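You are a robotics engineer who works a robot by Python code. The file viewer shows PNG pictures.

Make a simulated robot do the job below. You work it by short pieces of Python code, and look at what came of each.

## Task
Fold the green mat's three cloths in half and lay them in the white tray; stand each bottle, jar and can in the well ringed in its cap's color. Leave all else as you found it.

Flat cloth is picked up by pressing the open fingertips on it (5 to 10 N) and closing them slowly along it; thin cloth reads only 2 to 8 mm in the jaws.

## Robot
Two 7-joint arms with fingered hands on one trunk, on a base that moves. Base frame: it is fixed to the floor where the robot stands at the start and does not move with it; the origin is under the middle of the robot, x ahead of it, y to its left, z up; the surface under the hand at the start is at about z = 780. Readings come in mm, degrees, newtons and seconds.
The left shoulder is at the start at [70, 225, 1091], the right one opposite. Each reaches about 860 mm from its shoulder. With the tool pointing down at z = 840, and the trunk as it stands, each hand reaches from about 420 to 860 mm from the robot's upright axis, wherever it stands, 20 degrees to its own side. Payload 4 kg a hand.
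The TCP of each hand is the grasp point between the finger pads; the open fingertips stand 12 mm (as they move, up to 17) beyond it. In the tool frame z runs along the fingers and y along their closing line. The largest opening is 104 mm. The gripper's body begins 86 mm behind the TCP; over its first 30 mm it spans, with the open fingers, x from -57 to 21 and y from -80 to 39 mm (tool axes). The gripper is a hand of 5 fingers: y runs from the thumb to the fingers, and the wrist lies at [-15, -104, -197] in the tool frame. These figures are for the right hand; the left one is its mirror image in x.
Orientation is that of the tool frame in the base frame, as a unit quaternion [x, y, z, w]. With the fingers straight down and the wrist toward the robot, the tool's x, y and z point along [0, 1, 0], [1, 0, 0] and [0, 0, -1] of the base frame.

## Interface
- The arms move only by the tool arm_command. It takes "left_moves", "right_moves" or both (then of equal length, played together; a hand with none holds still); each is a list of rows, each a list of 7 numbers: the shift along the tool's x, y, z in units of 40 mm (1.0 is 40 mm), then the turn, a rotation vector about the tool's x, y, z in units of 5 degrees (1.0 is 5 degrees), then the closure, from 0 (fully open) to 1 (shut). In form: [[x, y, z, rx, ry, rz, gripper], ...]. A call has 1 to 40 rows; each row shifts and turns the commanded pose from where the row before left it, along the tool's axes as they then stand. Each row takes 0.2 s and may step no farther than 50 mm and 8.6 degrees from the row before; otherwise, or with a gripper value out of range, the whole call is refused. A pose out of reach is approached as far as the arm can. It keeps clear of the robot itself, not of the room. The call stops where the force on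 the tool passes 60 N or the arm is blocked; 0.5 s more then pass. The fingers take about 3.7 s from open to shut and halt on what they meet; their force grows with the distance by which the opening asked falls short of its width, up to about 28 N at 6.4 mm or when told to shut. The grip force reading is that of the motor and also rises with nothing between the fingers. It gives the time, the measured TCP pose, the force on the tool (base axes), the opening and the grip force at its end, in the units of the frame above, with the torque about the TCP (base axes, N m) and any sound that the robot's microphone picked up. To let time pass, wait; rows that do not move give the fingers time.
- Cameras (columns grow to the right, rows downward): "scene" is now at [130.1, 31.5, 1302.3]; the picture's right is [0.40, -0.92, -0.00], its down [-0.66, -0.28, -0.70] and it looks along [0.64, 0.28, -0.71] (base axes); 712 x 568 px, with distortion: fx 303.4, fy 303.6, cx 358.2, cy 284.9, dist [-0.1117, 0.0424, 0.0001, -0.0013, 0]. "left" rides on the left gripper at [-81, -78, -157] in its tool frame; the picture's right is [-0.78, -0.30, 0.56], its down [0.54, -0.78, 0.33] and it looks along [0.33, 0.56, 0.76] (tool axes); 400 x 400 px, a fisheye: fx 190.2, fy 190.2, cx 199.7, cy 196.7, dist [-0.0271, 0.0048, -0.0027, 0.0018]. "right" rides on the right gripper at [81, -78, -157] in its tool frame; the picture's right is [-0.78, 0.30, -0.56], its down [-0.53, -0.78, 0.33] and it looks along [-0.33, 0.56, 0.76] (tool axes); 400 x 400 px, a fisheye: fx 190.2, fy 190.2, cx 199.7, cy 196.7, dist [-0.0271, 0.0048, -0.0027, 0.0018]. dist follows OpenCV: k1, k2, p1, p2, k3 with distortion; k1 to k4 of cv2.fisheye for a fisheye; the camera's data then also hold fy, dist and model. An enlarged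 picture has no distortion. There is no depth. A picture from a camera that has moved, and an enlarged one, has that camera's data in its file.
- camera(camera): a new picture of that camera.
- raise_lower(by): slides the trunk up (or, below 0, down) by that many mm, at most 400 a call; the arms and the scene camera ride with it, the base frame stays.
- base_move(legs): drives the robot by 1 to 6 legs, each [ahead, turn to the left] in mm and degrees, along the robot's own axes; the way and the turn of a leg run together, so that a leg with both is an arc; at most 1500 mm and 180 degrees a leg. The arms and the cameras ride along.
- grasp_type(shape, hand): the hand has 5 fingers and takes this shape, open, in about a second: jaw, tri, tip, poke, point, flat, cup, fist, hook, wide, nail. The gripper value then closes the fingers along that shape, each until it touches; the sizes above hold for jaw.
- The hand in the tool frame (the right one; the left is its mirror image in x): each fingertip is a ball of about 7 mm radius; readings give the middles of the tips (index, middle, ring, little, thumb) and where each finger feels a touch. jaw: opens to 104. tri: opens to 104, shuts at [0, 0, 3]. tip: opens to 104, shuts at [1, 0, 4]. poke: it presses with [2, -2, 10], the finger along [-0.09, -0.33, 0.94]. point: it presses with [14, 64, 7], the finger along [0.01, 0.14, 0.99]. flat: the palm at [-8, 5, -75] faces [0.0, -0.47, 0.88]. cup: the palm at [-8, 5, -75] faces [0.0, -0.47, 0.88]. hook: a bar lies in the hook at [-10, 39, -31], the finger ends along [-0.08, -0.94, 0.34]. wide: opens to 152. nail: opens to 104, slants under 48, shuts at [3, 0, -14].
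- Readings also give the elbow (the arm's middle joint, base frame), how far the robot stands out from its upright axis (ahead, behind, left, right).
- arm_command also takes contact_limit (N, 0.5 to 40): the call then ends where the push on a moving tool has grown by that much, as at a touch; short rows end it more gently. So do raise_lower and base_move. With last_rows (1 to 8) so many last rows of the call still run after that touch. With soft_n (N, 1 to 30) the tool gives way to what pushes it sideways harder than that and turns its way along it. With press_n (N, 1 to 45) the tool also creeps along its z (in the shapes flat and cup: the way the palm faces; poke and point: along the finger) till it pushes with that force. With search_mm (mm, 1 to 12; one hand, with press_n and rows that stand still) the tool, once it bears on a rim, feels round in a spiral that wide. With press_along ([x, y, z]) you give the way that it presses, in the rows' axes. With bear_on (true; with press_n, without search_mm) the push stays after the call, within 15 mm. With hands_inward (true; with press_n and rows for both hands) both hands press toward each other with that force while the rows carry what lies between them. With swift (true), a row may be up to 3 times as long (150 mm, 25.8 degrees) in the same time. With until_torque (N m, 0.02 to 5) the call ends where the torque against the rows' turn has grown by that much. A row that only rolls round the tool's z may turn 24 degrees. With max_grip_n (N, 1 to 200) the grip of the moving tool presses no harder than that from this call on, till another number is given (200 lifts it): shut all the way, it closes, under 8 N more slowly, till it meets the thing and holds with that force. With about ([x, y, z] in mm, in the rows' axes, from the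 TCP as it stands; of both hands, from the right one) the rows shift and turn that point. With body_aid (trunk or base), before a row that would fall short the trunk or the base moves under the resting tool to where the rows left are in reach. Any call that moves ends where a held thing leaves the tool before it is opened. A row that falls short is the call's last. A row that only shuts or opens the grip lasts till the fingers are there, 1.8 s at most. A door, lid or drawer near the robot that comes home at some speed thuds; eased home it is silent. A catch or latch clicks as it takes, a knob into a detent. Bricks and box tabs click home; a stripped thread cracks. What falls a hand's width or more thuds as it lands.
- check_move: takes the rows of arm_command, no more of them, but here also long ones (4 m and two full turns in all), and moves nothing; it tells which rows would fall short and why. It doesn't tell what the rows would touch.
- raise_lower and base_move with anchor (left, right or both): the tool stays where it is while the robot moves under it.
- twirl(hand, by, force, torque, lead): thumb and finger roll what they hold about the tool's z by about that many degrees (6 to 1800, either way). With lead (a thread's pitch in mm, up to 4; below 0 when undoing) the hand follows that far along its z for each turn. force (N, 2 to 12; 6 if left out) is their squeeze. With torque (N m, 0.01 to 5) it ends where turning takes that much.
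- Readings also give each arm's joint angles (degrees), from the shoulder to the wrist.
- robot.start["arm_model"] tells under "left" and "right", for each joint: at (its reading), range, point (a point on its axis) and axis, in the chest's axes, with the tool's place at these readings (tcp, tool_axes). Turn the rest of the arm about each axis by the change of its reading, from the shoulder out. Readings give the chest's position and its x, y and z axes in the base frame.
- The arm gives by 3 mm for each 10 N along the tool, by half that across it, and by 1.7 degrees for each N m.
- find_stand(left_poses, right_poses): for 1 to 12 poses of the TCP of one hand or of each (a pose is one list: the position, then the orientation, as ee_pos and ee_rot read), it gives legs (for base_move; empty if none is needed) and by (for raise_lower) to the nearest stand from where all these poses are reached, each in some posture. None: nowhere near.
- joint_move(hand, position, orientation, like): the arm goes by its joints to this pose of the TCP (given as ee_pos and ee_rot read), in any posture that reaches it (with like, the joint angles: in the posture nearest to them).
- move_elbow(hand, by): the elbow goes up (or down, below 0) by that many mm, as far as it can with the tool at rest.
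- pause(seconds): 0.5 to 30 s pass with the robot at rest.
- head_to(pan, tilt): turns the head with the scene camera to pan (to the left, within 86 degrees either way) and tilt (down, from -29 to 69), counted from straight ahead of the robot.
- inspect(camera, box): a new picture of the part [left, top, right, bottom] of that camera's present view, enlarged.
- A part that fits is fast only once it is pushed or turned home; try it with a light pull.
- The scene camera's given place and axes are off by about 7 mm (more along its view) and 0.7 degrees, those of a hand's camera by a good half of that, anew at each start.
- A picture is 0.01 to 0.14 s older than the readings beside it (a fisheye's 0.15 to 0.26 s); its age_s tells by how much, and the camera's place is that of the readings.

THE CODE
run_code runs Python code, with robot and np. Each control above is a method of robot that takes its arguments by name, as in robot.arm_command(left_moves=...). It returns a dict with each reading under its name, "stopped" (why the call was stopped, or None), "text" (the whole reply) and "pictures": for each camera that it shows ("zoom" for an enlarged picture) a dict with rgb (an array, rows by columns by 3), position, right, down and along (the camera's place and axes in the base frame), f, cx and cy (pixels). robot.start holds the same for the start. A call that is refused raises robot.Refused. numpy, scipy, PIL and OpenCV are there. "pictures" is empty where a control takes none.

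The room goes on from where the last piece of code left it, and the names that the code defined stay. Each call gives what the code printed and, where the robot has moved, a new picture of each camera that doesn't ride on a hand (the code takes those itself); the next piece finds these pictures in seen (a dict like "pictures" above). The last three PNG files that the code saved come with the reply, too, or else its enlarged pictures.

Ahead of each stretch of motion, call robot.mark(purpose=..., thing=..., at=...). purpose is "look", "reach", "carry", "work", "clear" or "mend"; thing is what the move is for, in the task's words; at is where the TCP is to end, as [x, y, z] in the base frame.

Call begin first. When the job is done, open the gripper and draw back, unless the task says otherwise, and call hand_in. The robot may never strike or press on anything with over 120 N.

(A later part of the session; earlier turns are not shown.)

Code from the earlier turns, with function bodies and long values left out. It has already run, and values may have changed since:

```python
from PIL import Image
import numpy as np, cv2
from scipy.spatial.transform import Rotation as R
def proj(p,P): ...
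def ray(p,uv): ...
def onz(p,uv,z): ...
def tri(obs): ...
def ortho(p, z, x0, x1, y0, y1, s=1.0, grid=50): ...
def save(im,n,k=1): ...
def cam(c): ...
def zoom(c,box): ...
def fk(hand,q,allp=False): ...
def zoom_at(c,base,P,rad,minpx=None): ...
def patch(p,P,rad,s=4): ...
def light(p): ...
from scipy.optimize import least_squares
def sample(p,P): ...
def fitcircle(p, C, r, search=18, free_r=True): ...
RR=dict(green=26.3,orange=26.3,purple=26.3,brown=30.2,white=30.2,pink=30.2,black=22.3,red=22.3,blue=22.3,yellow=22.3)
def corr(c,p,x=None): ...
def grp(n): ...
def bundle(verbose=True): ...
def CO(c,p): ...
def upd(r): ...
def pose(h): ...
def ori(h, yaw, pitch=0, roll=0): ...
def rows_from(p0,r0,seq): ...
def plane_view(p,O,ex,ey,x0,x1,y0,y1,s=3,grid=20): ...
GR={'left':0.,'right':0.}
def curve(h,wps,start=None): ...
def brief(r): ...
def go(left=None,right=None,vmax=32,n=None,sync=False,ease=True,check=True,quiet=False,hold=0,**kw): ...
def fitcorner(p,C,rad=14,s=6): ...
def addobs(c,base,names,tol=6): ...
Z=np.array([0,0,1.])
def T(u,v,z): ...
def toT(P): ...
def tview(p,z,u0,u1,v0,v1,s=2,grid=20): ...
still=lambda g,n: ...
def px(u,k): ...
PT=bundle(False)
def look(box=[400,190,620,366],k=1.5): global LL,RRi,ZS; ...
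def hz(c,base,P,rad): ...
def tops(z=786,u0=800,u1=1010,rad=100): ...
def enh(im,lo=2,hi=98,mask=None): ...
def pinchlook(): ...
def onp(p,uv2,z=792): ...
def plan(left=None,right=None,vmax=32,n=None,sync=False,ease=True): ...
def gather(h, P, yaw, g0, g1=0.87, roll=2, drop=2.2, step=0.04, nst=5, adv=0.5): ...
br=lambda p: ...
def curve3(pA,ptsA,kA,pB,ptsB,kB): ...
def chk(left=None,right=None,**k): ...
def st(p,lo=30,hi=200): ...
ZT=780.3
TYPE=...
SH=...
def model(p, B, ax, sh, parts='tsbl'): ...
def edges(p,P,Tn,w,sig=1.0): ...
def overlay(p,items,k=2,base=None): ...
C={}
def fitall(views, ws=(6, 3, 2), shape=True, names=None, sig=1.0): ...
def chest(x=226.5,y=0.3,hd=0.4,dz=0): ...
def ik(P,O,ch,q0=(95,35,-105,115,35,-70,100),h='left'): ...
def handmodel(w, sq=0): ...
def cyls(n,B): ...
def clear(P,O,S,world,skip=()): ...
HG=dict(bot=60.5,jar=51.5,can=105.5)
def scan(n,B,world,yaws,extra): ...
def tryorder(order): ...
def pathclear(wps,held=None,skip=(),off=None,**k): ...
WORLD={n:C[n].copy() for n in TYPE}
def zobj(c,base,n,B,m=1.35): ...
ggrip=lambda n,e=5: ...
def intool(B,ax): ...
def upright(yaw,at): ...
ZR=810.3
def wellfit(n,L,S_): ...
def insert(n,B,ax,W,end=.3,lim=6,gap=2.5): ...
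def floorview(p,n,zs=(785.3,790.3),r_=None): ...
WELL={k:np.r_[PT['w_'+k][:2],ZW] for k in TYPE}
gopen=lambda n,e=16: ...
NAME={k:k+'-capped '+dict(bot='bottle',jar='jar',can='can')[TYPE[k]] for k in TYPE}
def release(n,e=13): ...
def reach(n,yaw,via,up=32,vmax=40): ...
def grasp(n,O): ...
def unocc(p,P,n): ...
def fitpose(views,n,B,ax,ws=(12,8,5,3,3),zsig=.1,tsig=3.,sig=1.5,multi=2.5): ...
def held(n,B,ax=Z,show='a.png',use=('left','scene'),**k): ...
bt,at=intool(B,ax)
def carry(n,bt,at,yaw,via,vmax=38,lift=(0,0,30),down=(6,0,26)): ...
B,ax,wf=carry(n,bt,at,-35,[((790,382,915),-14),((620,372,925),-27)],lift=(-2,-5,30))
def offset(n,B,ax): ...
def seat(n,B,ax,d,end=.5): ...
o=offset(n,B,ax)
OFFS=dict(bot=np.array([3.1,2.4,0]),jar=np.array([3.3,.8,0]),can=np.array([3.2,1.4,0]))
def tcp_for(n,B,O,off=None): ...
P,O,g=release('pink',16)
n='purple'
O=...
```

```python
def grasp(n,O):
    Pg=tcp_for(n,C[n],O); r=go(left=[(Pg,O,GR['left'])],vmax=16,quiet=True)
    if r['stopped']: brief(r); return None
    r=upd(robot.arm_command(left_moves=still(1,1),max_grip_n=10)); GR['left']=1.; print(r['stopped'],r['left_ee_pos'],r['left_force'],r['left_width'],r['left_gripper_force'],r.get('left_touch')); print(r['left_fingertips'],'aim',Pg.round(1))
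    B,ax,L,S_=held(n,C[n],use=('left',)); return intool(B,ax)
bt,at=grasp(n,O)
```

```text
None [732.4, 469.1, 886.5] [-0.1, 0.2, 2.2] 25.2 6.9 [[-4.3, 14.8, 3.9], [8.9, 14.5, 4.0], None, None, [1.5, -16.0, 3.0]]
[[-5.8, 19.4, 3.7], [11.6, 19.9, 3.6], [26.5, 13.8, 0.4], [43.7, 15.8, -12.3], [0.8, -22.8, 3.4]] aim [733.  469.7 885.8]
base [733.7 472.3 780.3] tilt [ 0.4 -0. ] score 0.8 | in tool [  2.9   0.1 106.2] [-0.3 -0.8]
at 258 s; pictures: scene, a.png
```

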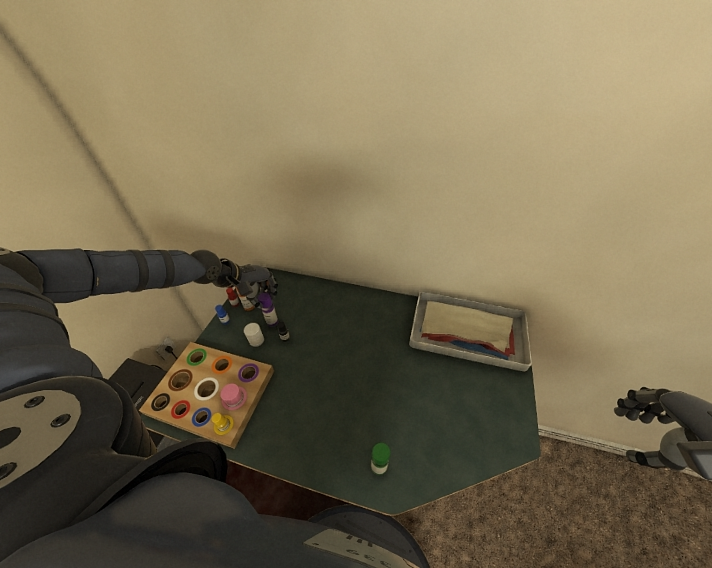

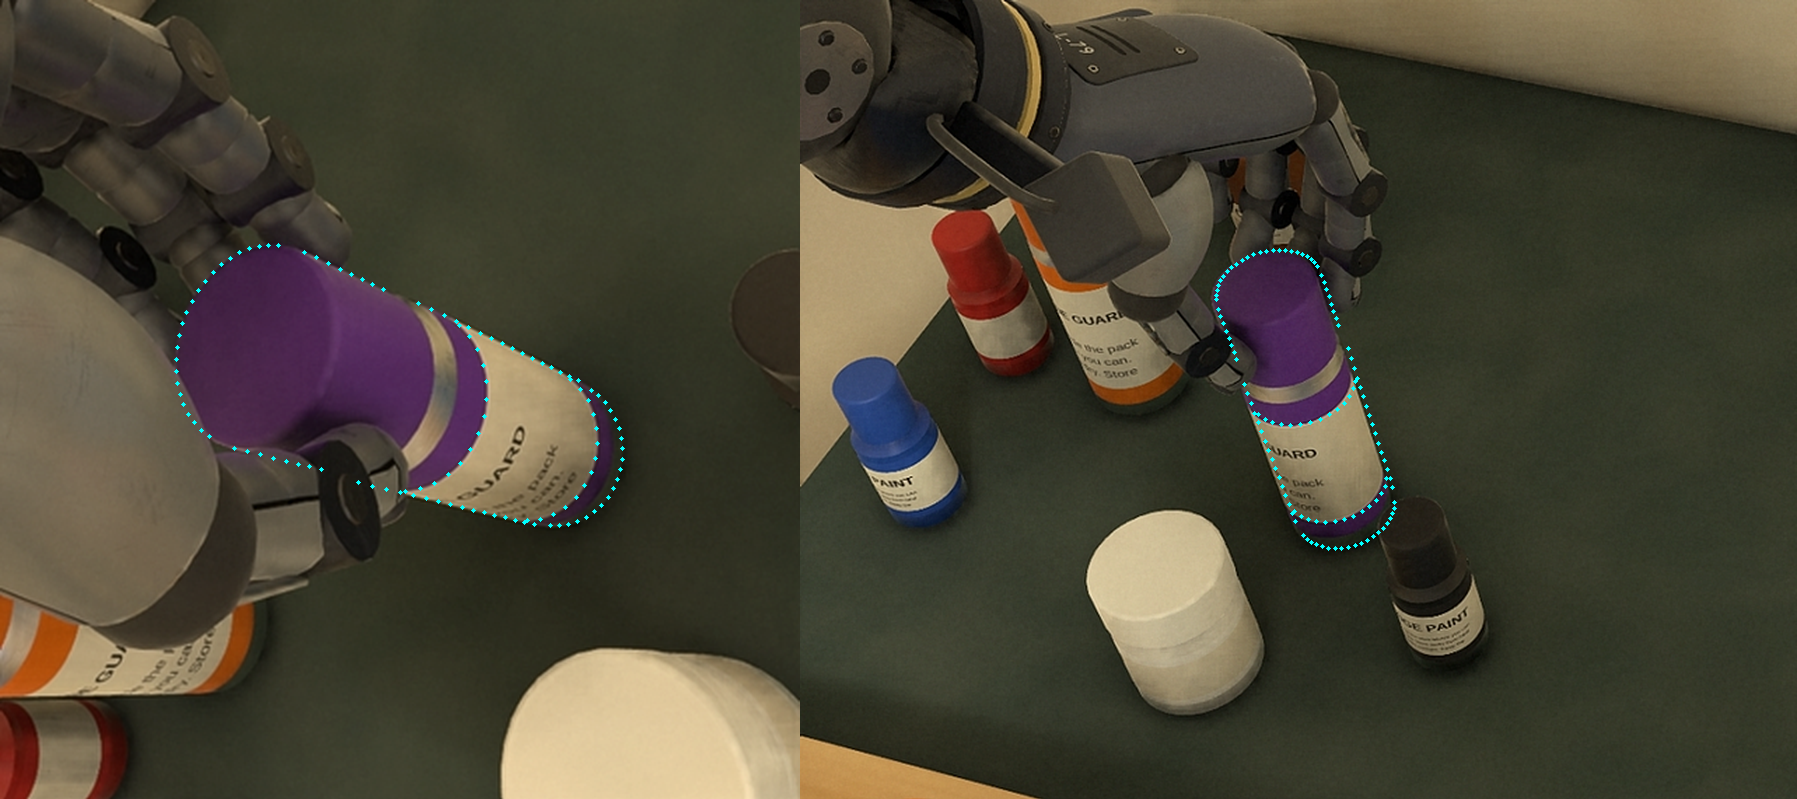

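```python
def carry(n,bt,at,yaw,via,vmax=38,lift=(0,0,30),down=(6,0,26)):
    Op=upright(yaw,at); Ph=PT['w_'+n]+Z*5.5-Op.apply(bt); P0,O0=pose('left')
    wl=[(P0+lift,O0,1)]+[(np.array(p,float),ori('left',y),1) for p,y in via]+[(Ph+down,Op,1),(Ph,Op,1)]
    pc=pathclear(wl,held=n); print('clear',pc); assert pc[0]>4
    robot.mark(purpose='carry',thing=NAME[n],at=(Ph-Z*27.5).tolist()); r=go(left=wl,vmax=vmax); print(r['left_fingertips'])
    P,O=pose('left'); B=P+O.apply(bt); return B,offset(n,B,O.apply(at))
B,o=carry(n,bt,at,-20,[((690,458,972),-13),((610,432,968),-18)],lift=(-2,0,52),vmax=30)
```

```text
clear (np.float64(26.3), 'white', 11, 'held')
t 261.6 stopped: None
  left [558.3, 419.5, 923.7] F [0.6, -0.4, -1.2] w 24.1 gf 9.7 q [77, 107, -115, 120, 81, -18, -10] elbow [215.0, 546.0, 1288.0]
  right [629.7, -300.4, 1042.4] F [0.7, -0.4, -1.9] w 45.6 gf 0.1 q [73, 91, -85, 143, -133, 54, -117] elbow [311.0, -555.0, 1276.0]
  | left_touch: [[-4.4, 14.7, 4.2], [9.0, 15.2, 3.7], -, -, [1.0, -16.6, 3.5]]
  | left joints allow a turn about the tool's z of: [0.0, 0.0]
[[-5.8, 19.4, 3.7], [11.2, 20.9, 4.6], [26.5, 13.8, 0.4], [43.7, 15.8, -12.3], [0.0, -20.7, 2.3]]
well left [0.8  0.69] 26.58 0.74
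well scene [-0.16 -0.11] 26.6 0.75
left off [-0.68  1.58  7.2 ] tilt [0.2 0.1] 0.82
scene off [-0.06  3.63  7.2 ] tilt [ 0.1 -0.1] 0.85
at 262 s; pictures: scene, a.png
```

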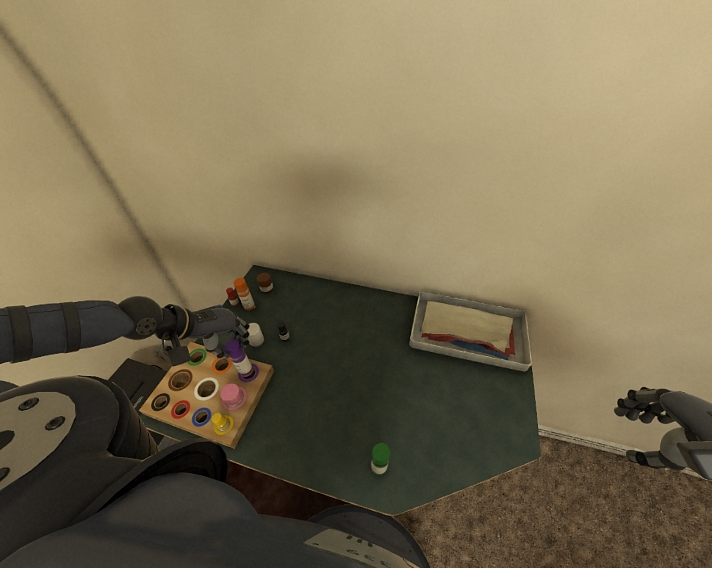

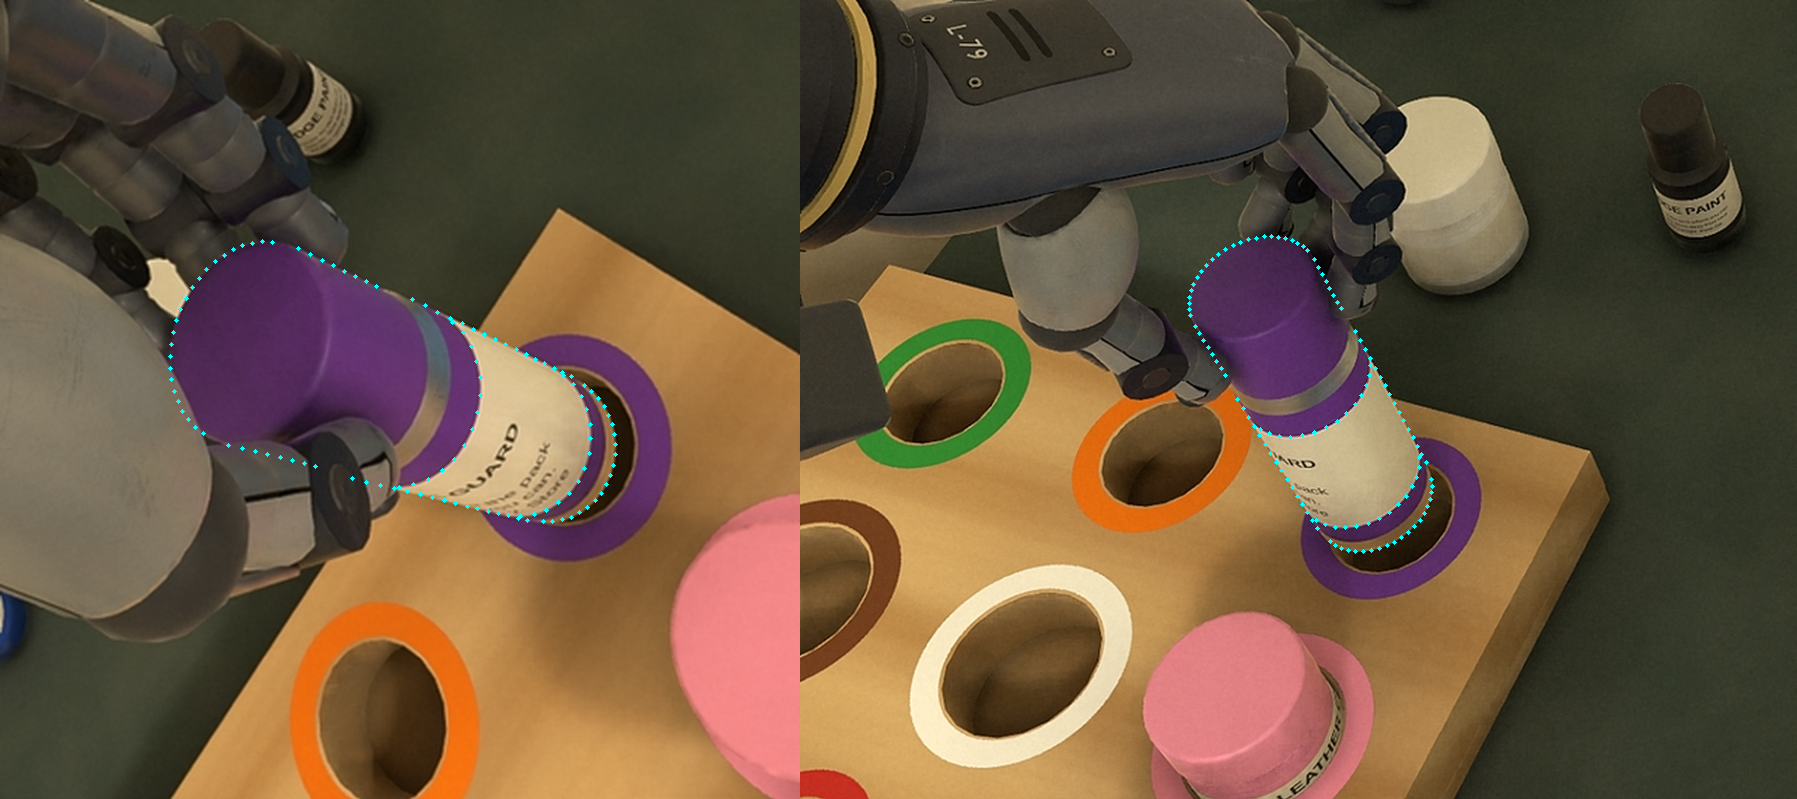

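```python
def ringpts(n,N=48):
    a=np.linspace(0,2*np.pi,N,endpoint=False); return PT['w_'+n]+(RR[n]+.25)*np.c_[np.cos(a),np.sin(a),0*a],np.c_[-np.sin(a),np.cos(a),0*a]
def shift(p,x):
    q=dict(p); q['position']=p['position']+x[:3]; Rm=R.from_rotvec(np.radians(x[3:]))
    for k in('right','down','along'): q[k]=Rm.apply(p[k])
    return q
def resect(c,base,n,B,sp=1.,sa=.15,verbose=True):
    b=CO(c,base); D=[]; W0=WORLD[n].copy(); WORLD[n]=B
    for k in TYPE:
        uv=proj(b,PT['w_'+k]); H_,W_=b['rgb'].shape[:2]
        if c=='left' and np.hypot(*(uv-200))>150: continue
        P,Tn=ringpts(k); m=unocc(b,P+Z*.6,None)
        if m.sum()<14: continue
        z=hz(c,base,PT['w_'+k],RR[k]+5); D.append((k,z,P,Tn,m))
    WORLD[n]=W0; x=np.zeros(6)
    for w in(2.5,1.,.6):
        E=[]
        for k,z,P,Tn,m in D:
            s_=z['f']/np.linalg.norm(z['position']-P[0]); e,nn,ok=edges(shift(z,x),P,Tn,max(2,w*s_),max(1,.25*s_)); E.append((e,nn,ok&m,s_))
        f=lambda x:np.concatenate([(((proj(shift(z,x),P)-e)*nn).sum(1))[ok]/s_/.3 for (k,z,P,Tn,m),(e,nn,ok,s_) in zip(D,E)])
        def g(x): r_=f(x); return np.r_[np.sign(r_)*np.sqrt(np.log1p(r_**2)),x[:3]/sp,x[3:]/sa]
        x=least_squares(g,x,x_scale=[1,1,1,.1,.1,.1]).x
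    if verbose: print(c,'rings',[d[0] for d in D],'shift',x.round(2),'res mm',(np.median(np.abs(f(x)))*.3).round(2))
    return x
L=cam('left'); S_=cam('scene'); xl=resect('left',L,n,B); xs=resect('scene',S_,n,B)
zl=shift(zobj('left',L,n,B,1.3),xl); zs=shift(zobj('scene',S_,n,B,1.3),xs)
for nm,V_,zsg in(('left',[(zl,'tsbl')],.05),('scene',[(zs,'tsbl')],.05),('left free',[(zl,'tsbl')],10),('both free',[(zl,'tsbl'),(zs,'tsbl')],10)):
    b_,a_,q=fitpose(V_,n,B+[0,1,0],Z,zsig=zsg); print(nm,(b_-PT['w_'+n]).round(2),np.degrees(a_[:2]).round(2),round(q,2))
save(np.hstack([overlay(z,[(b_,a_,SH['can'],'tsbl')],900/z['rgb'].shape[0])[:899] for z in(zl,zs)]),'a.png')
```

```text
left rings ['green', 'orange', 'purple', 'white', 'pink', 'brown', 'yellow'] shift [-0.92 -0.21 -0.23 -0.1  -0.09  0.07] res mm 0.1
scene rings ['green', 'orange', 'purple', 'white', 'pink', 'brown', 'black', 'yellow', 'blue', 'red'] shift [-0.7   0.41 -0.17 -0.02 -0.07 -0.01] res mm 0.1
left [-0.55  1.74  7.2 ] [0.11 0.21] 0.84
scene [-0.05  3.67  7.21] [-0.01 -0.14] 0.85
left free [-0.45  1.79  6.87] [0.19 0.24] 0.85
both free [-1.21  1.44  9.07] [0.2  0.29] 0.52
at 262 s; pictures: none, as the robot has not moved
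```

```python
for pa in('s','sb'):
    b_,a_,q=fitpose([(zl,pa),(zs,pa)],n,B+[-1,1.5,1],Z,zsig=10 if 'b' in pa else .1,tsig=.5); print(pa,(b_-PT['w_'+n]).round(2),np.degrees(a_[:2]).round(2),round(q,2))
z1=shift(hz('left',L,PT['w_purple']+Z*8,24),xl); z2=shift(hz('scene',S_,PT['w_purple']+Z*8,24),xs)
i1=overlay(z1,[(b_,a_,SH['can'],'sbl')],2.25); i2=overlay(z2,[(b_,a_,SH['can'],'sbl')],4); h2=i2.shape[0]//2; w2=i2.shape[1]//2
save(np.hstack([i1,i2[h2-450:h2+450,w2-450:w2+450]]),'d.png')
```

```text
s [-1.01  1.58  8.21] [0.07 0.19] 0.72
sb [-1.17  1.45 10.85] [0.21 0.3 ] 0.63
at 262 s; pictures: d.png
```

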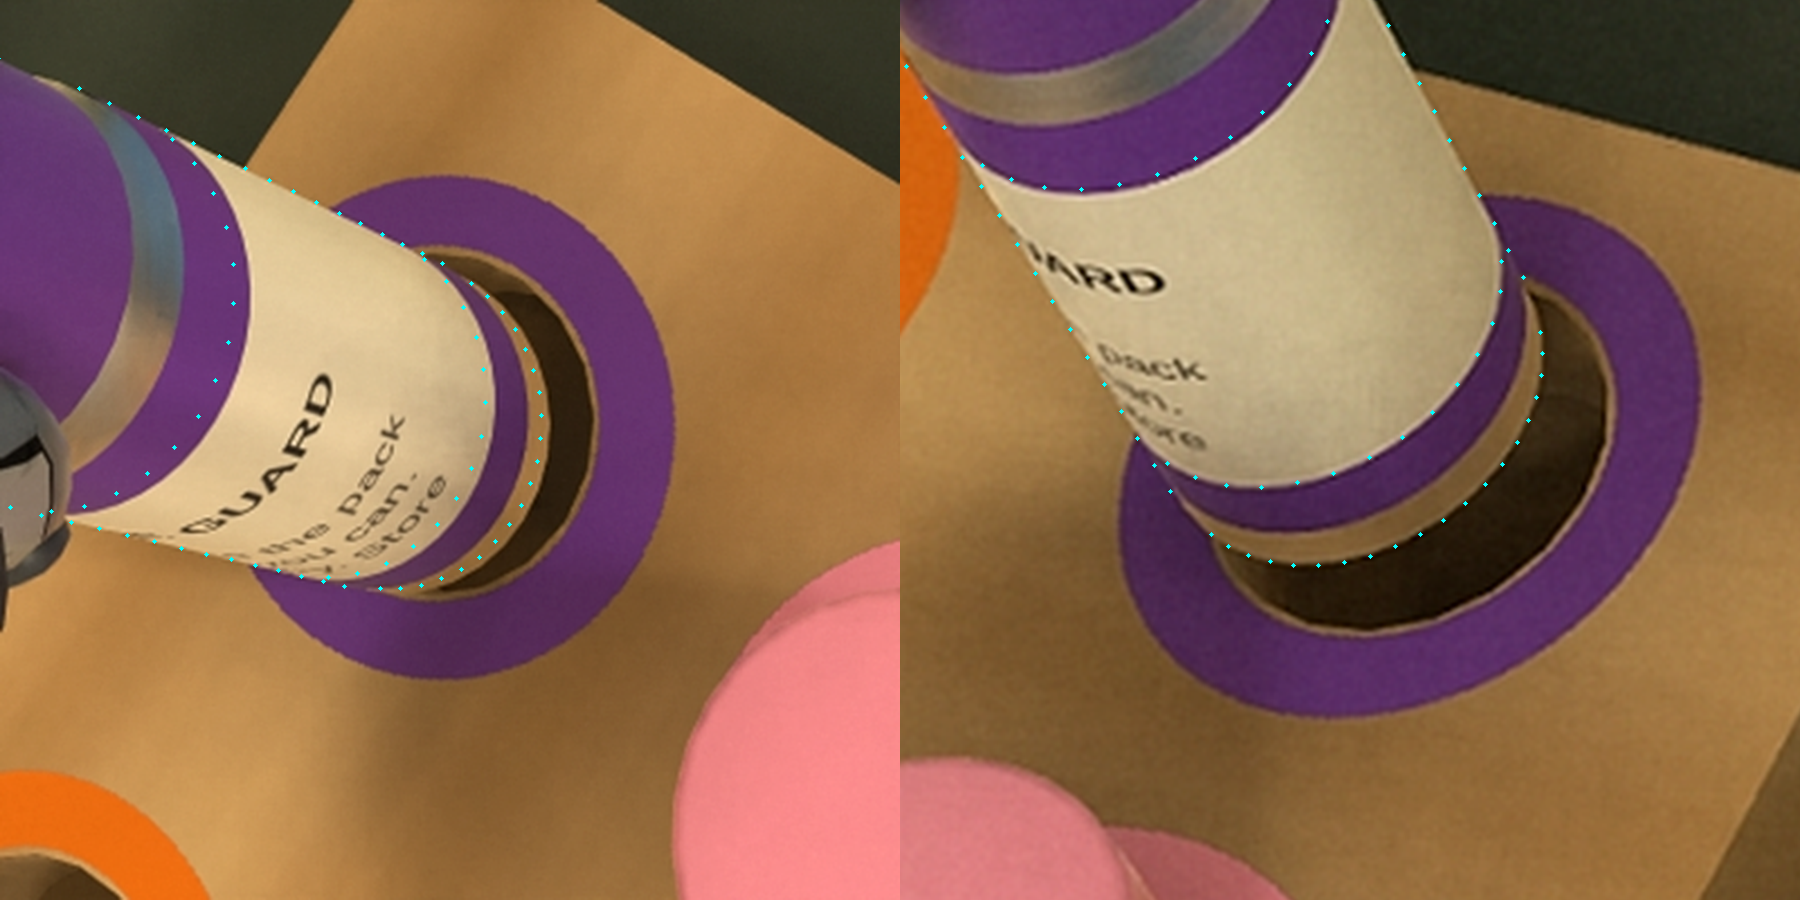

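```python
W=PT['w_purple']
for nm,z in(('left',z1),('scene',z2),('leftobj',zl),('sceneobj',zs)):
    c_,rr,q=fitcircle(z,W,RR['purple']+.25,3); print(nm,'ring',(c_-W)[:2].round(2),round(rr,2),round(q,2),'cam',z['position'].round(1),z['f'],z.get('fy'),z['cx'],z['cy'],z.get('model'))
    for h in(7.2,9,11):
        b_,a_,q=fitpose([(z,'sbl')],n,np.r_[B[:2],ZR+h],Z,zsig=.02,tsig=.3); print('   h',h,(b_-c_).round(2),np.degrees(a_[:2]).round(2),round(q,2))
print('expected',(B-W).round(2),'tcp',pose('left')[0])
for k in('pink','yellow'):
    for c,base,x in(('left',L,xl),('scene',S_,xs)):
        z=shift(zobj(c,base,k,WELL[k]),x); b_,a_,q=fitpose([(z,'tsl')],k,WELL[k],Z,zsig=.02,tsig=1); print(k,c,(b_+a_*40-WELL[k]).round(2),np.degrees(a_[:2]).round(2),round(q,2))
```

```text
left ring [0.1  0.11] 26.59 0.74 cam [ 448.4  368.1 1080.7] 1159.0 None -47.2 -118.2 None
   h 7.2 [-0.81  1.66  7.2 ] [0.16 0.18] 0.79
   h 9 [-1.43  1.35  9.  ] [-0.01  0.14] 0.75
   h 11 [-2.15  1.05 11.  ] [-0.22  0.11] 0.66
scene ring [0.13 0.15] 26.58 0.75 cam [ 345.8    6.4 1499.7] 2003.5 None 1111.5 -306.1 None
   h 7.2 [-0.07  3.64  7.2 ] [ 0.01 -0.13] 0.88
   h 9 [-0.6   2.59  9.  ] [-0.05 -0.21] 0.84
   h 11 [-1.18  1.42 11.  ] [-0.08 -0.29] 0.8
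leftobj ring [0.27 0.12] 26.58 0.73 cam [ 448.4  368.1 1080.7] 731.4 None 150.3 39.8 None
   h 7.2 [-0.82  1.65  7.2 ] [0.15 0.2 ] 0.86
   h 9 [-1.42  1.32  9.  ] [-0.05  0.19] 0.82
   h 11 [-2.14  1.01 11.  ] [-0.24  0.19] 0.73
sceneobj ring [-0.01  0.02] 26.6 0.76 cam [ 345.8    6.4 1499.7] 1772.0 None 1077.0 -155.2 None
   h 7.2 [-0.07  3.61  7.2 ] [ 0.05 -0.11] 0.86
   h 9 [-0.6   2.57  9.  ] [ 0.   -0.18] 0.83
   h 11 [-1.19  1.39 11.  ] [-0.05 -0.25] 0.8
expected [0.38 2.19 7.21] tcp [558.3 419.5 923.7]
pink left [-0.46 -0.74 40.  ] [0.21 0.46] 0.48
pink scene [-0.31 -0.32 40.  ] [ 0.   -0.09] 0.72
yellow left [-0.24  0.28 40.  ] [-0.24  0.35] 0.61
yellow scene [ 0.06  0.82 40.  ] [-0.1  -0.37] 0.83
at 262 s; pictures: 824_zoom.png, 825_zoom.png, 826_zoom.png
```

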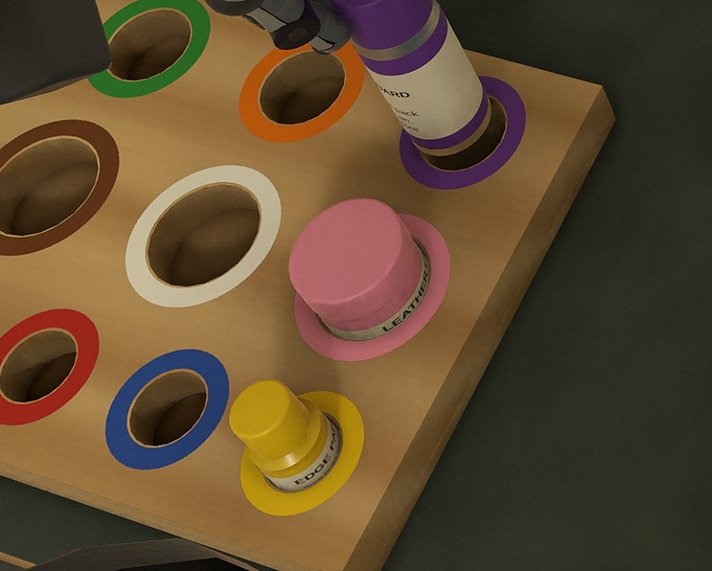

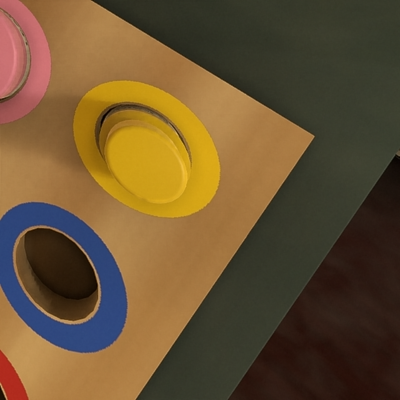

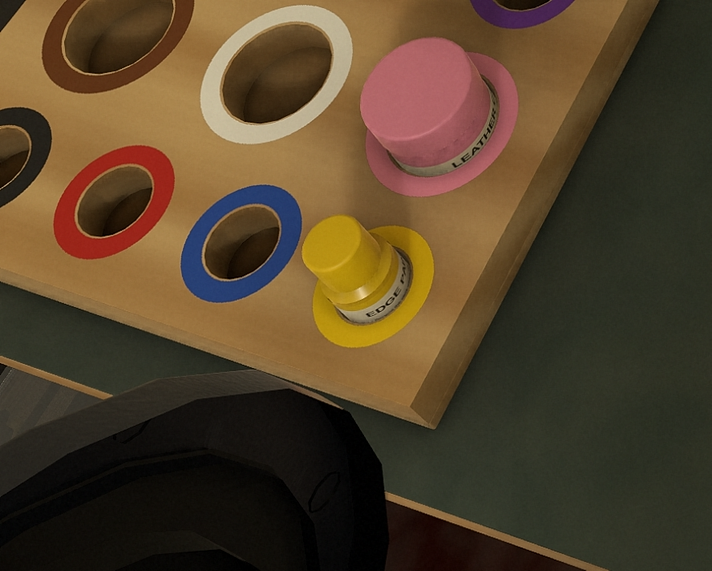

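```python
print(L.get('age_s'),S_.get('age_s'))
r=upd(robot.pause(seconds=0.5)); print(r['left_ee_pos'],r['left_fingertips'])
P,O=pose('left'); B=P+O.apply(bt); o=offset(n,B,O.apply(at))
```

```text
0.195 0.046
[558.1, 419.5, 923.7] [[-5.8, 19.4, 3.7], [11.2, 20.9, 4.6], [26.5, 13.8, 0.4], [43.7, 15.8, -12.3], [0.0, -20.7, 2.3]]
well left [ 0.11 -0.53] 26.54 0.73
well scene [-0.17 -0.14] 26.59 0.76
left off [-0.25  2.75  7.19] tilt [0.3 0.1] 0.8
scene off [-0.46  3.33  7.2 ] tilt [0.2 0. ] 0.82
at 262 s; pictures: scene, a.png
```

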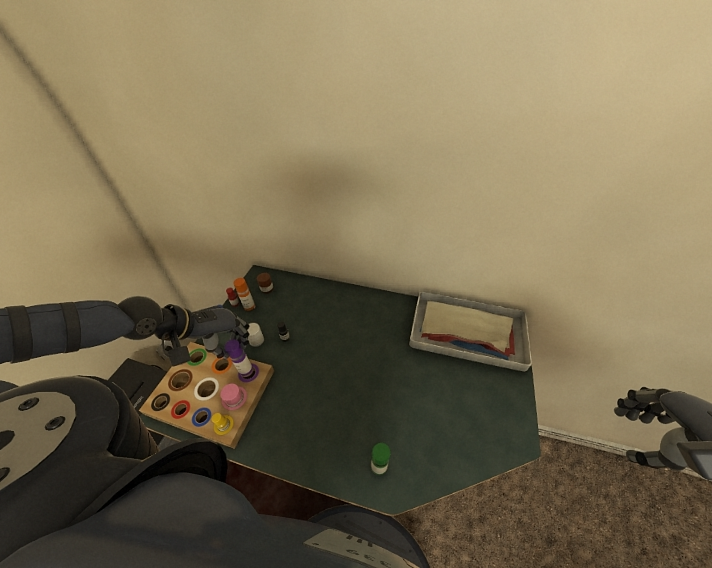

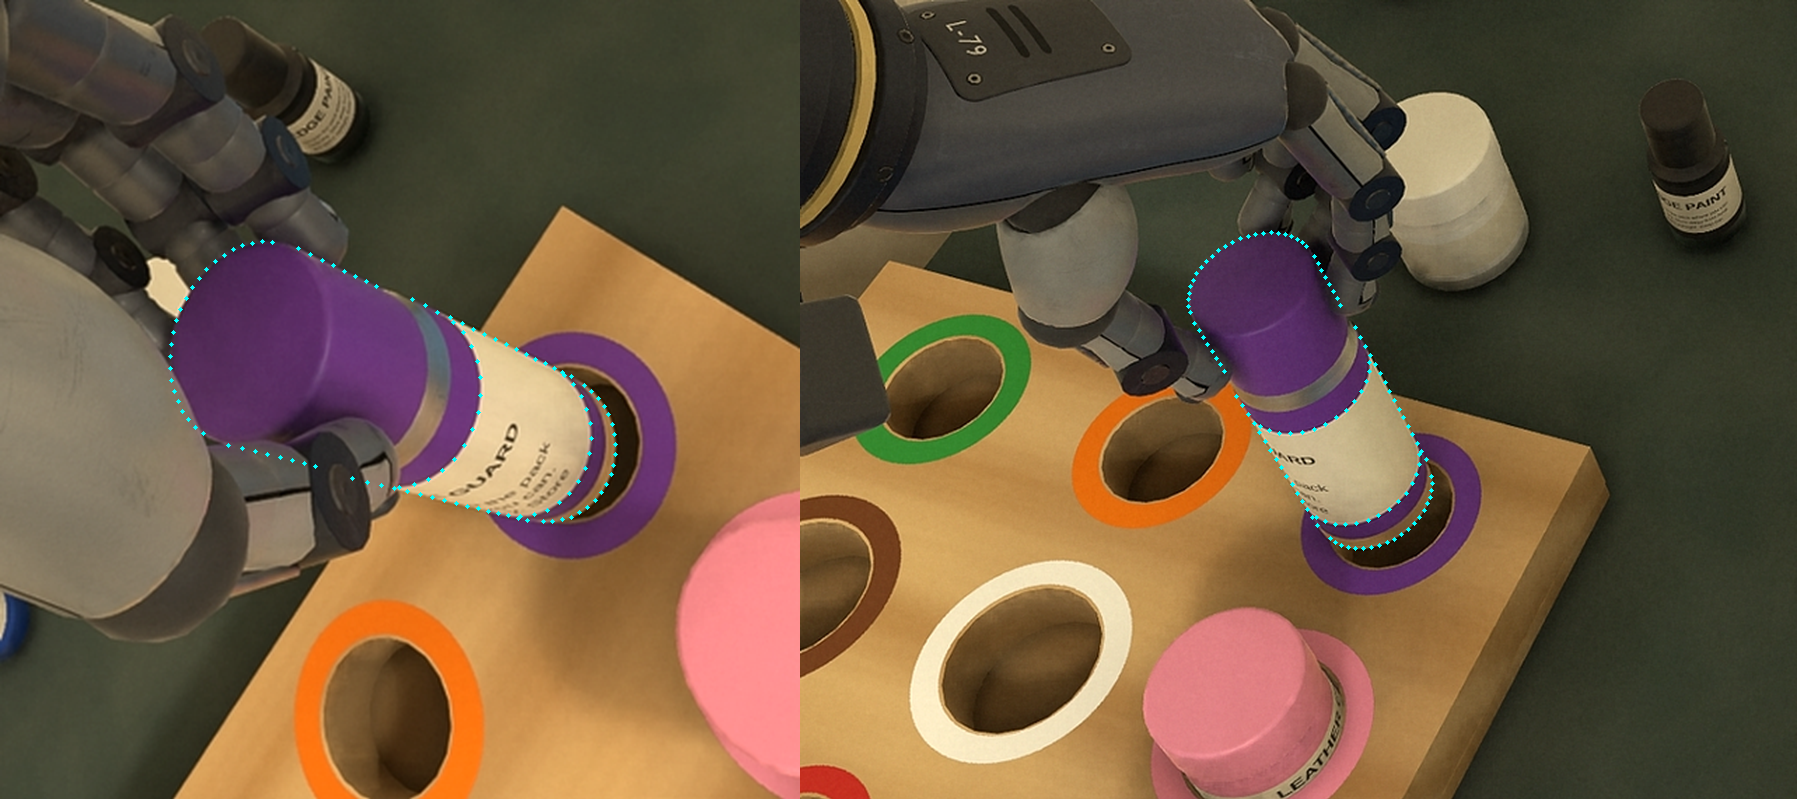

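```python
r=seat(n,B,o['left'][1],np.array([-.5,2.8,0]))
```

```text
t 263.9 stopped: None
  left [558.4, 415.8, 894.7] F [0.7, 0.4, 0.3] w 24.1 gf 9.9 q [77, 103, -121, 118, 70, -12, 1] elbow [235.0, 551.0, 1282.0]
  right [629.8, -300.3, 1042.4] F [0.7, -0.3, -2.0] w 45.6 gf 0.0 q [73, 91, -85, 143, -133, 54, -117] elbow [311.0, -555.0, 1276.0]
  | left_touch: [[-3.4, 14.0, 3.9], [9.0, 14.8, 3.7], -, -, [0.5, -15.7, 2.7]]
  | left joints allow a turn about the tool's z of: [0.0, 0.0]
base z now 788.5
at 264 s; pictures: scene, b.png
```

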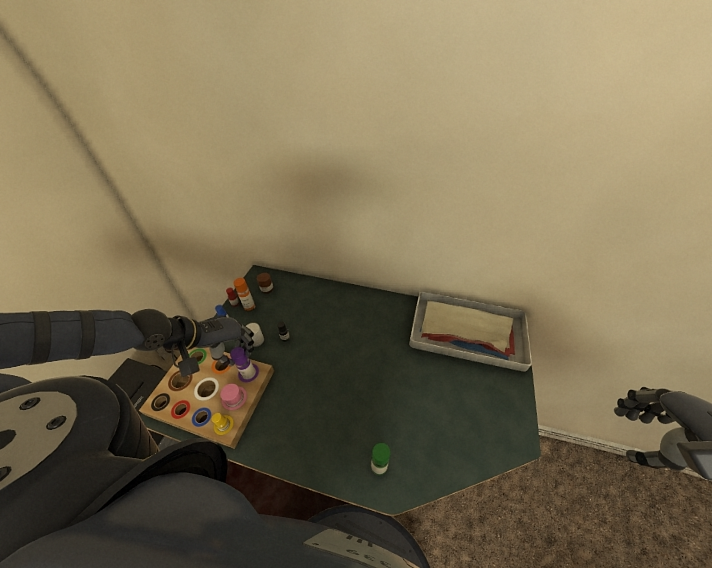

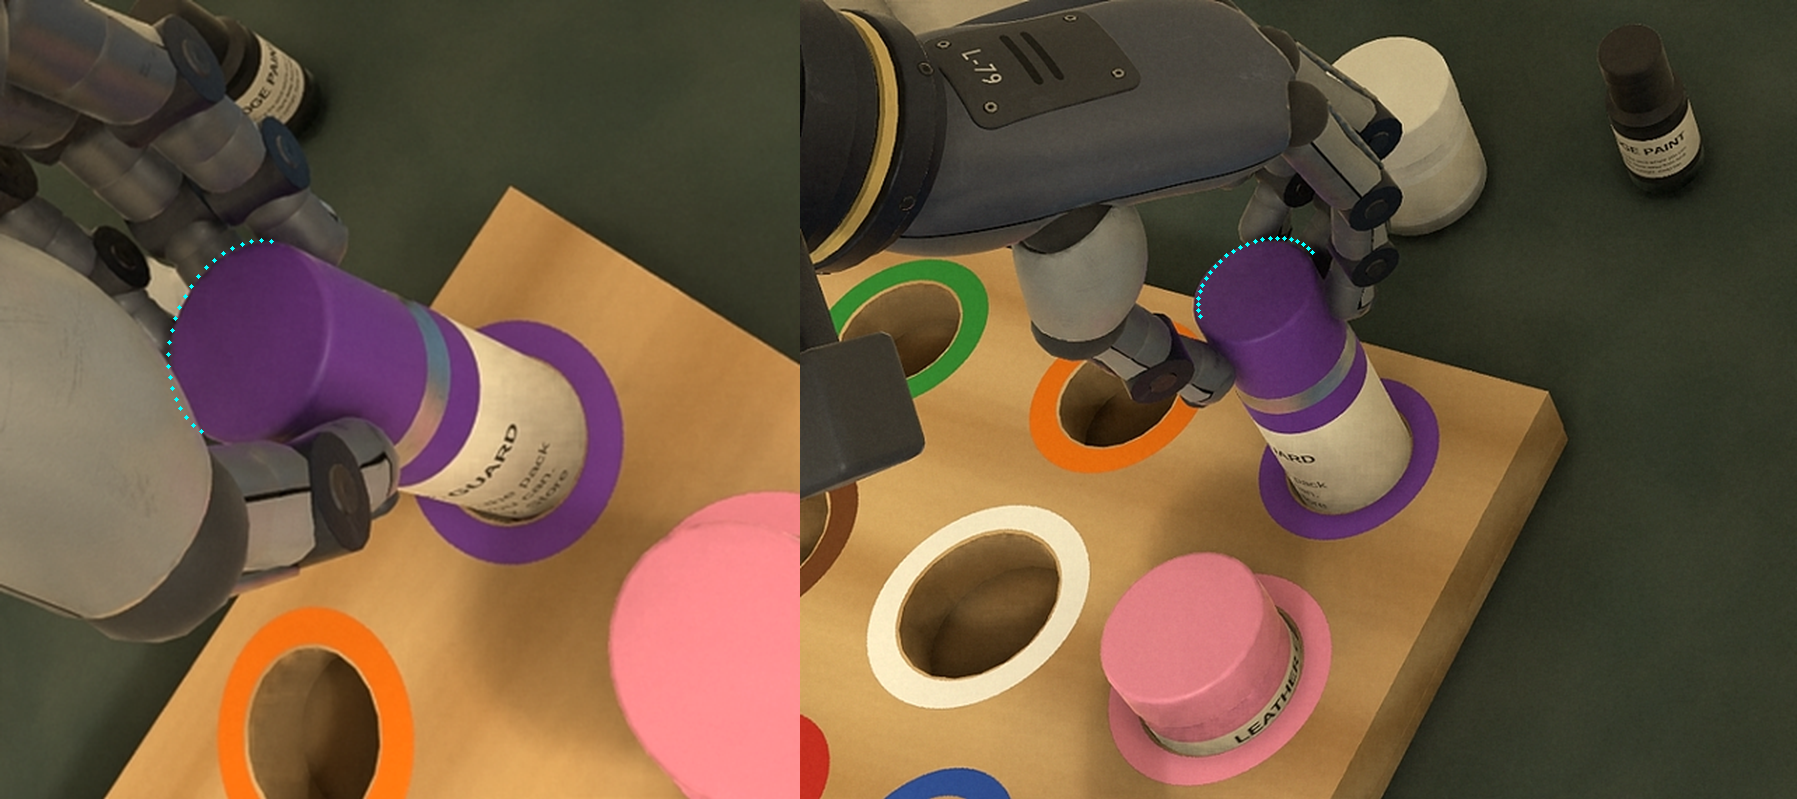

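```python
def reach(n,yaw,via,up=32,vmax=40):
    O=ori('left',yaw); Pg=tcp_for(n,C[n],O); wl=via+[(Pg+Z*up,O,gopen(n))]
    pc=pathclear(wl); print('clear',pc); assert pc[0]>1
    robot.mark(purpose='reach',thing=NAME[n],at=Pg.tolist()); r=go(left=wl,vmax=vmax,hold=1); assert r['stopped'] is None
    L=cam('left'); c0=C[n].copy(); pa='tsb' if n=='white' else 'tsbl'; z=zobj('left',L,n,C[n]); b_,a_,q=fitpose([(z,pa)],n,c0,Z,zsig=.02,tsig=.1)
    print('moved by',(b_-c0).round(1),'score',round(q,2))
    save(np.hstack([np.array(Image.fromarray(L['rgb']).resize((800,800),Image.LANCZOS)),overlay(z,[(b_,Z,SH[TYPE[n]],pa)],2)]),'c.png')
    assert q>.5 and np.linalg.norm(b_-c0)<3
    C[n]=np.r_[b_[:2],ZT]; WORLD[n]=C[n].copy(); return O
def carry(n,bt,at,yaw,via,vmax=38,lift=(0,0,30),down=(6,0,26)):
    Op=upright(yaw,at); Ph=PT['w_'+n]+Z*5.5-Op.apply(bt); P0,O0=pose('left')
    wl=[(P0+lift,O0,1)]+[(np.array(p,float),ori('left',y),1) for p,y in via]+[(Ph+down,Op,1),(Ph,Op,1)]
    pc=pathclear(wl,held=n); print('clear',pc); assert pc[0]>4
    robot.mark(purpose='carry',thing=NAME[n],at=(Ph-Z*27.5).tolist()); r=go(left=wl,vmax=vmax,hold=2); print(r['left_fingertips'])
    P,O=pose('left'); B=P+O.apply(bt); return B,offset(n,B,O.apply(at))
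P,O,g=release('purple',15); n='black'
O=reach(n,-10,[(P+Z*28,O,g),(np.array([625,410,936.]),ori('left',-15),gopen(n)),(np.array([692,405,905.]),ori('left',-10),gopen(n))],vmax=30)
bt,at=grasp(n,O)
```

```text
released None 39.1 None
clear (np.float64(3.8), 'purple', 0, 'hand')
t 267.9 stopped: None
  left [699.6, 402.4, 872.2] F [0.0, -0.1, 0.1] w 29.9 gf 0.0 q [78, 78, -118, 101, 49, -18, 42] elbow [373.0, 546.0, 1253.0]
  right [629.7, -300.5, 1042.3] F [0.9, -2.0, 0.0] w 45.6 gf 0.1 q [73, 91, -85, 143, -133, 54, -117] elbow [311.0, -555.0, 1277.0]
  | left joints allow a turn about the tool's z of: [0.0, -160.0]
moved by [-0.6 -0.1 -0. ] score 0.72
None [698.8, 404.5, 840.9] [-0.1, 0.6, 0.5] 13.9 7.1 [[-3.7, 9.8, 4.2], [9.0, 11.2, 4.1], None, None, [0.6, -7.7, 3.0]]
[[-5.8, 14.7, 4.1], [12.4, 15.0, 4.1], [26.4, 8.6, 0.0], [43.3, 10.6, -11.9], [-0.8, -14.3, 3.1]] aim [699.6 404.4 840.8]
base [700.  407.7 780.3] tilt [ 2.9 -0.4] score 0.77 | in tool [ 3.4  0.8 60.6] [-0.1 -2.8]
at 270 s; pictures: scene, c.png, a.png
```

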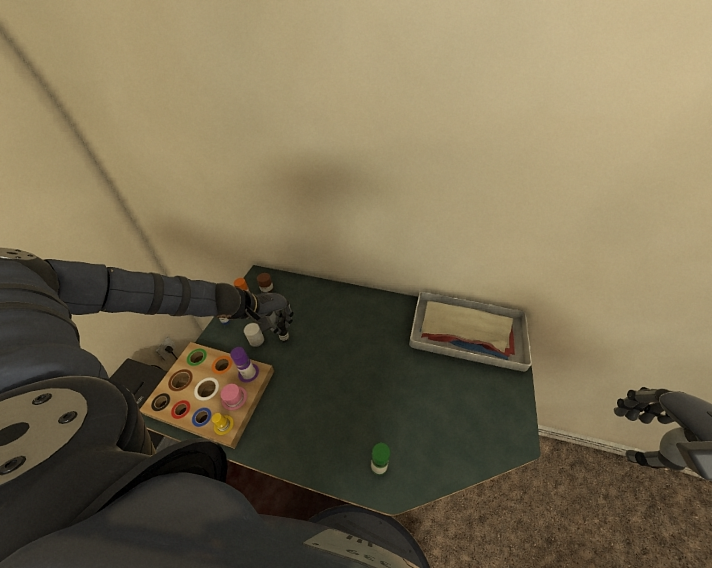

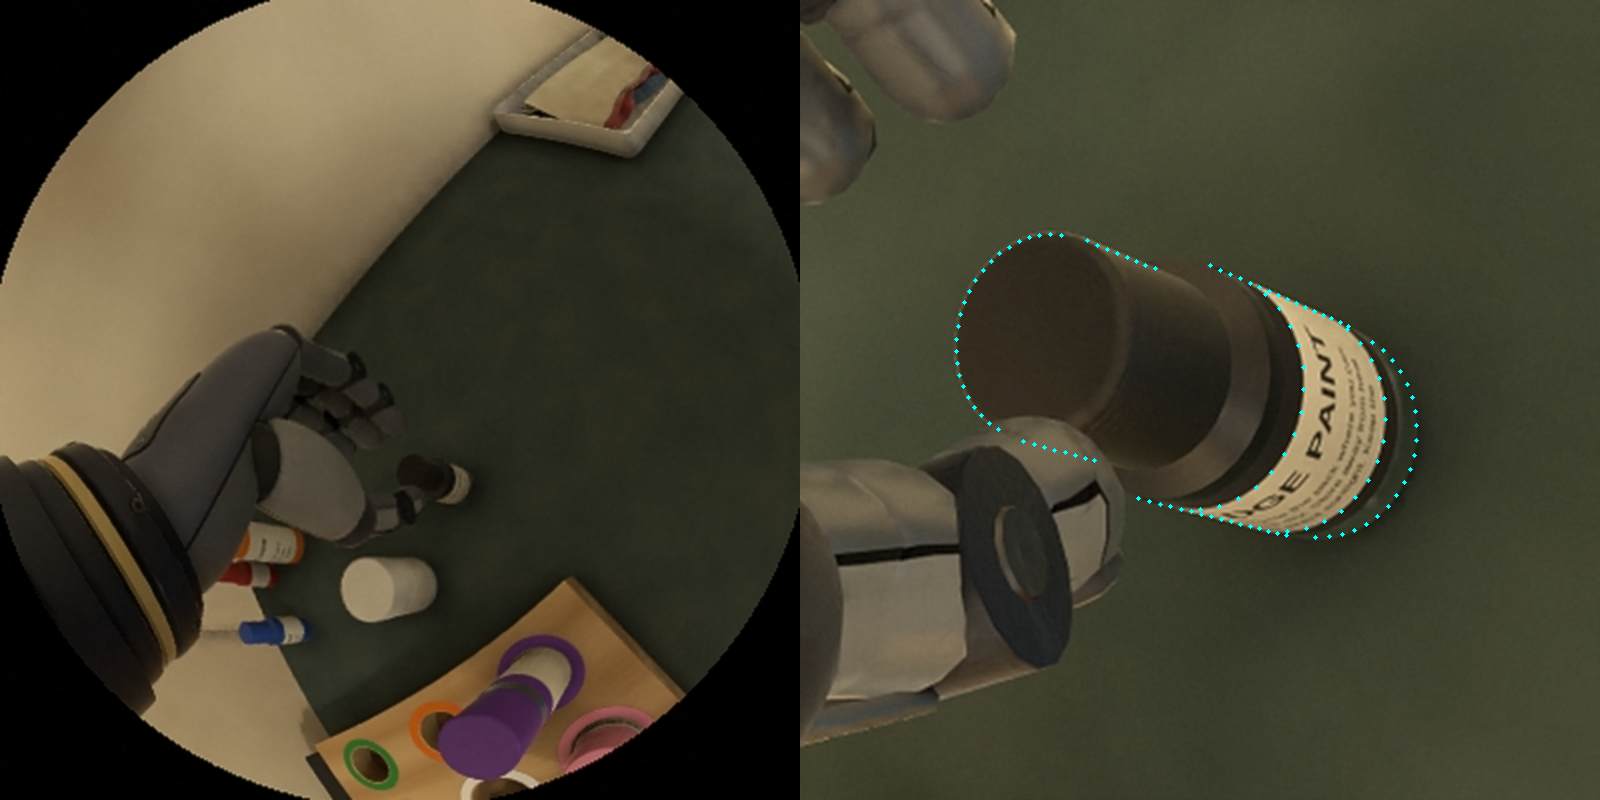

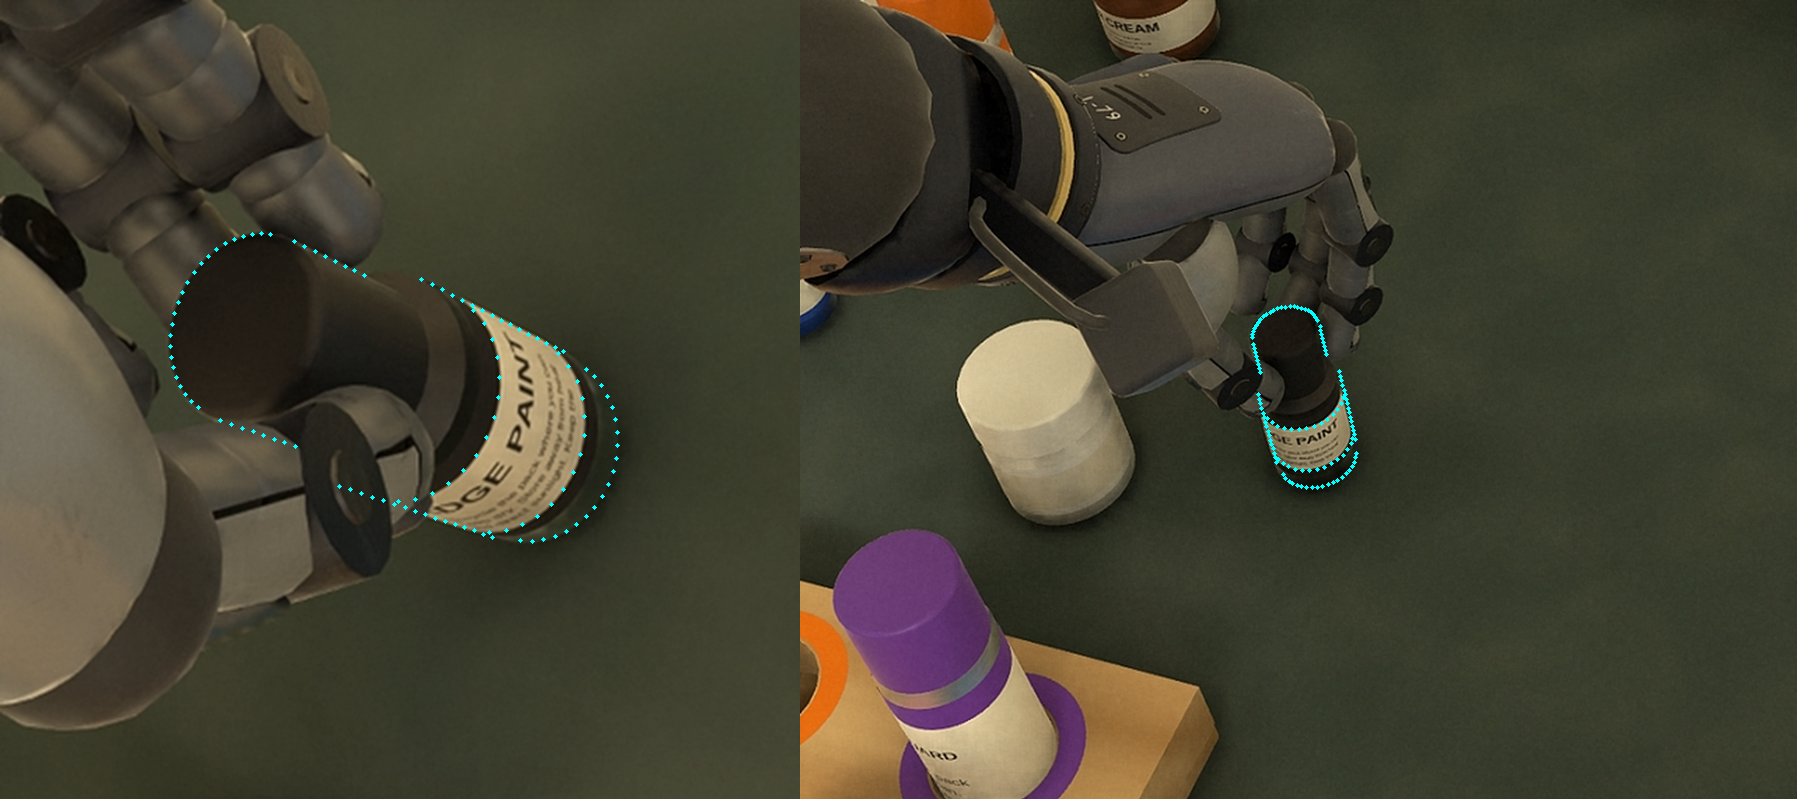

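```python
half=lambda at:(at+np.array([0,0,-1.]))/np.linalg.norm(at+np.array([0,0,-1.]))
B,o=carry(n,bt,half(at),-20,[((655,468,925),-12),((560,522,930),-16),((450,558,922),-20)],lift=(0,3,42),down=(5,-1,22))
```

```text
clear (np.float64(19.1), 'white', 8, 'held')
t 274.8 stopped: None
  left [399.6, 564.7, 875.9] F [0.9, -0.7, 0.7] w 13.3 gf 8.7 q [105, 134, -131, 94, 121, -46, -80] elbow [87.0, 473.0, 1210.0]
  right [629.8, -300.6, 1042.7] F [-0.6, -2.3, -0.7] w 45.6 gf 0.0 q [73, 91, -85, 143, -133, 54, -117] elbow [311.0, -555.0, 1277.0]
  | left_mean force: [-0.28, -0.55, -0.25]
  | left_touch: [[-4.2, 9.1, 3.9], [8.1, 10.9, 4.1], -, -, [0.8, -9.5, 3.1]]
  | right_mean force: [-0.38, -2.3, -0.5]
  | left joints allow a turn about the tool's z of: [150.0, -30.0]
[[-6.1, 14.0, 4.0], [11.1, 14.8, 4.4], [26.4, 8.6, 0.0], [43.3, 10.6, -11.9], [-0.6, -13.5, 2.7]]
well left [ 0.51 -0.71] 22.55 0.78
well scene [-0.22  0.14] 22.56 0.79
left off [ 0.45 -2.12  5.03] tilt [0.3 1.8] 0.79
scene off [-0.21 -0.86  5.02] tilt [0.  0.8] 0.68
at 275 s; pictures: scene, a.png
```

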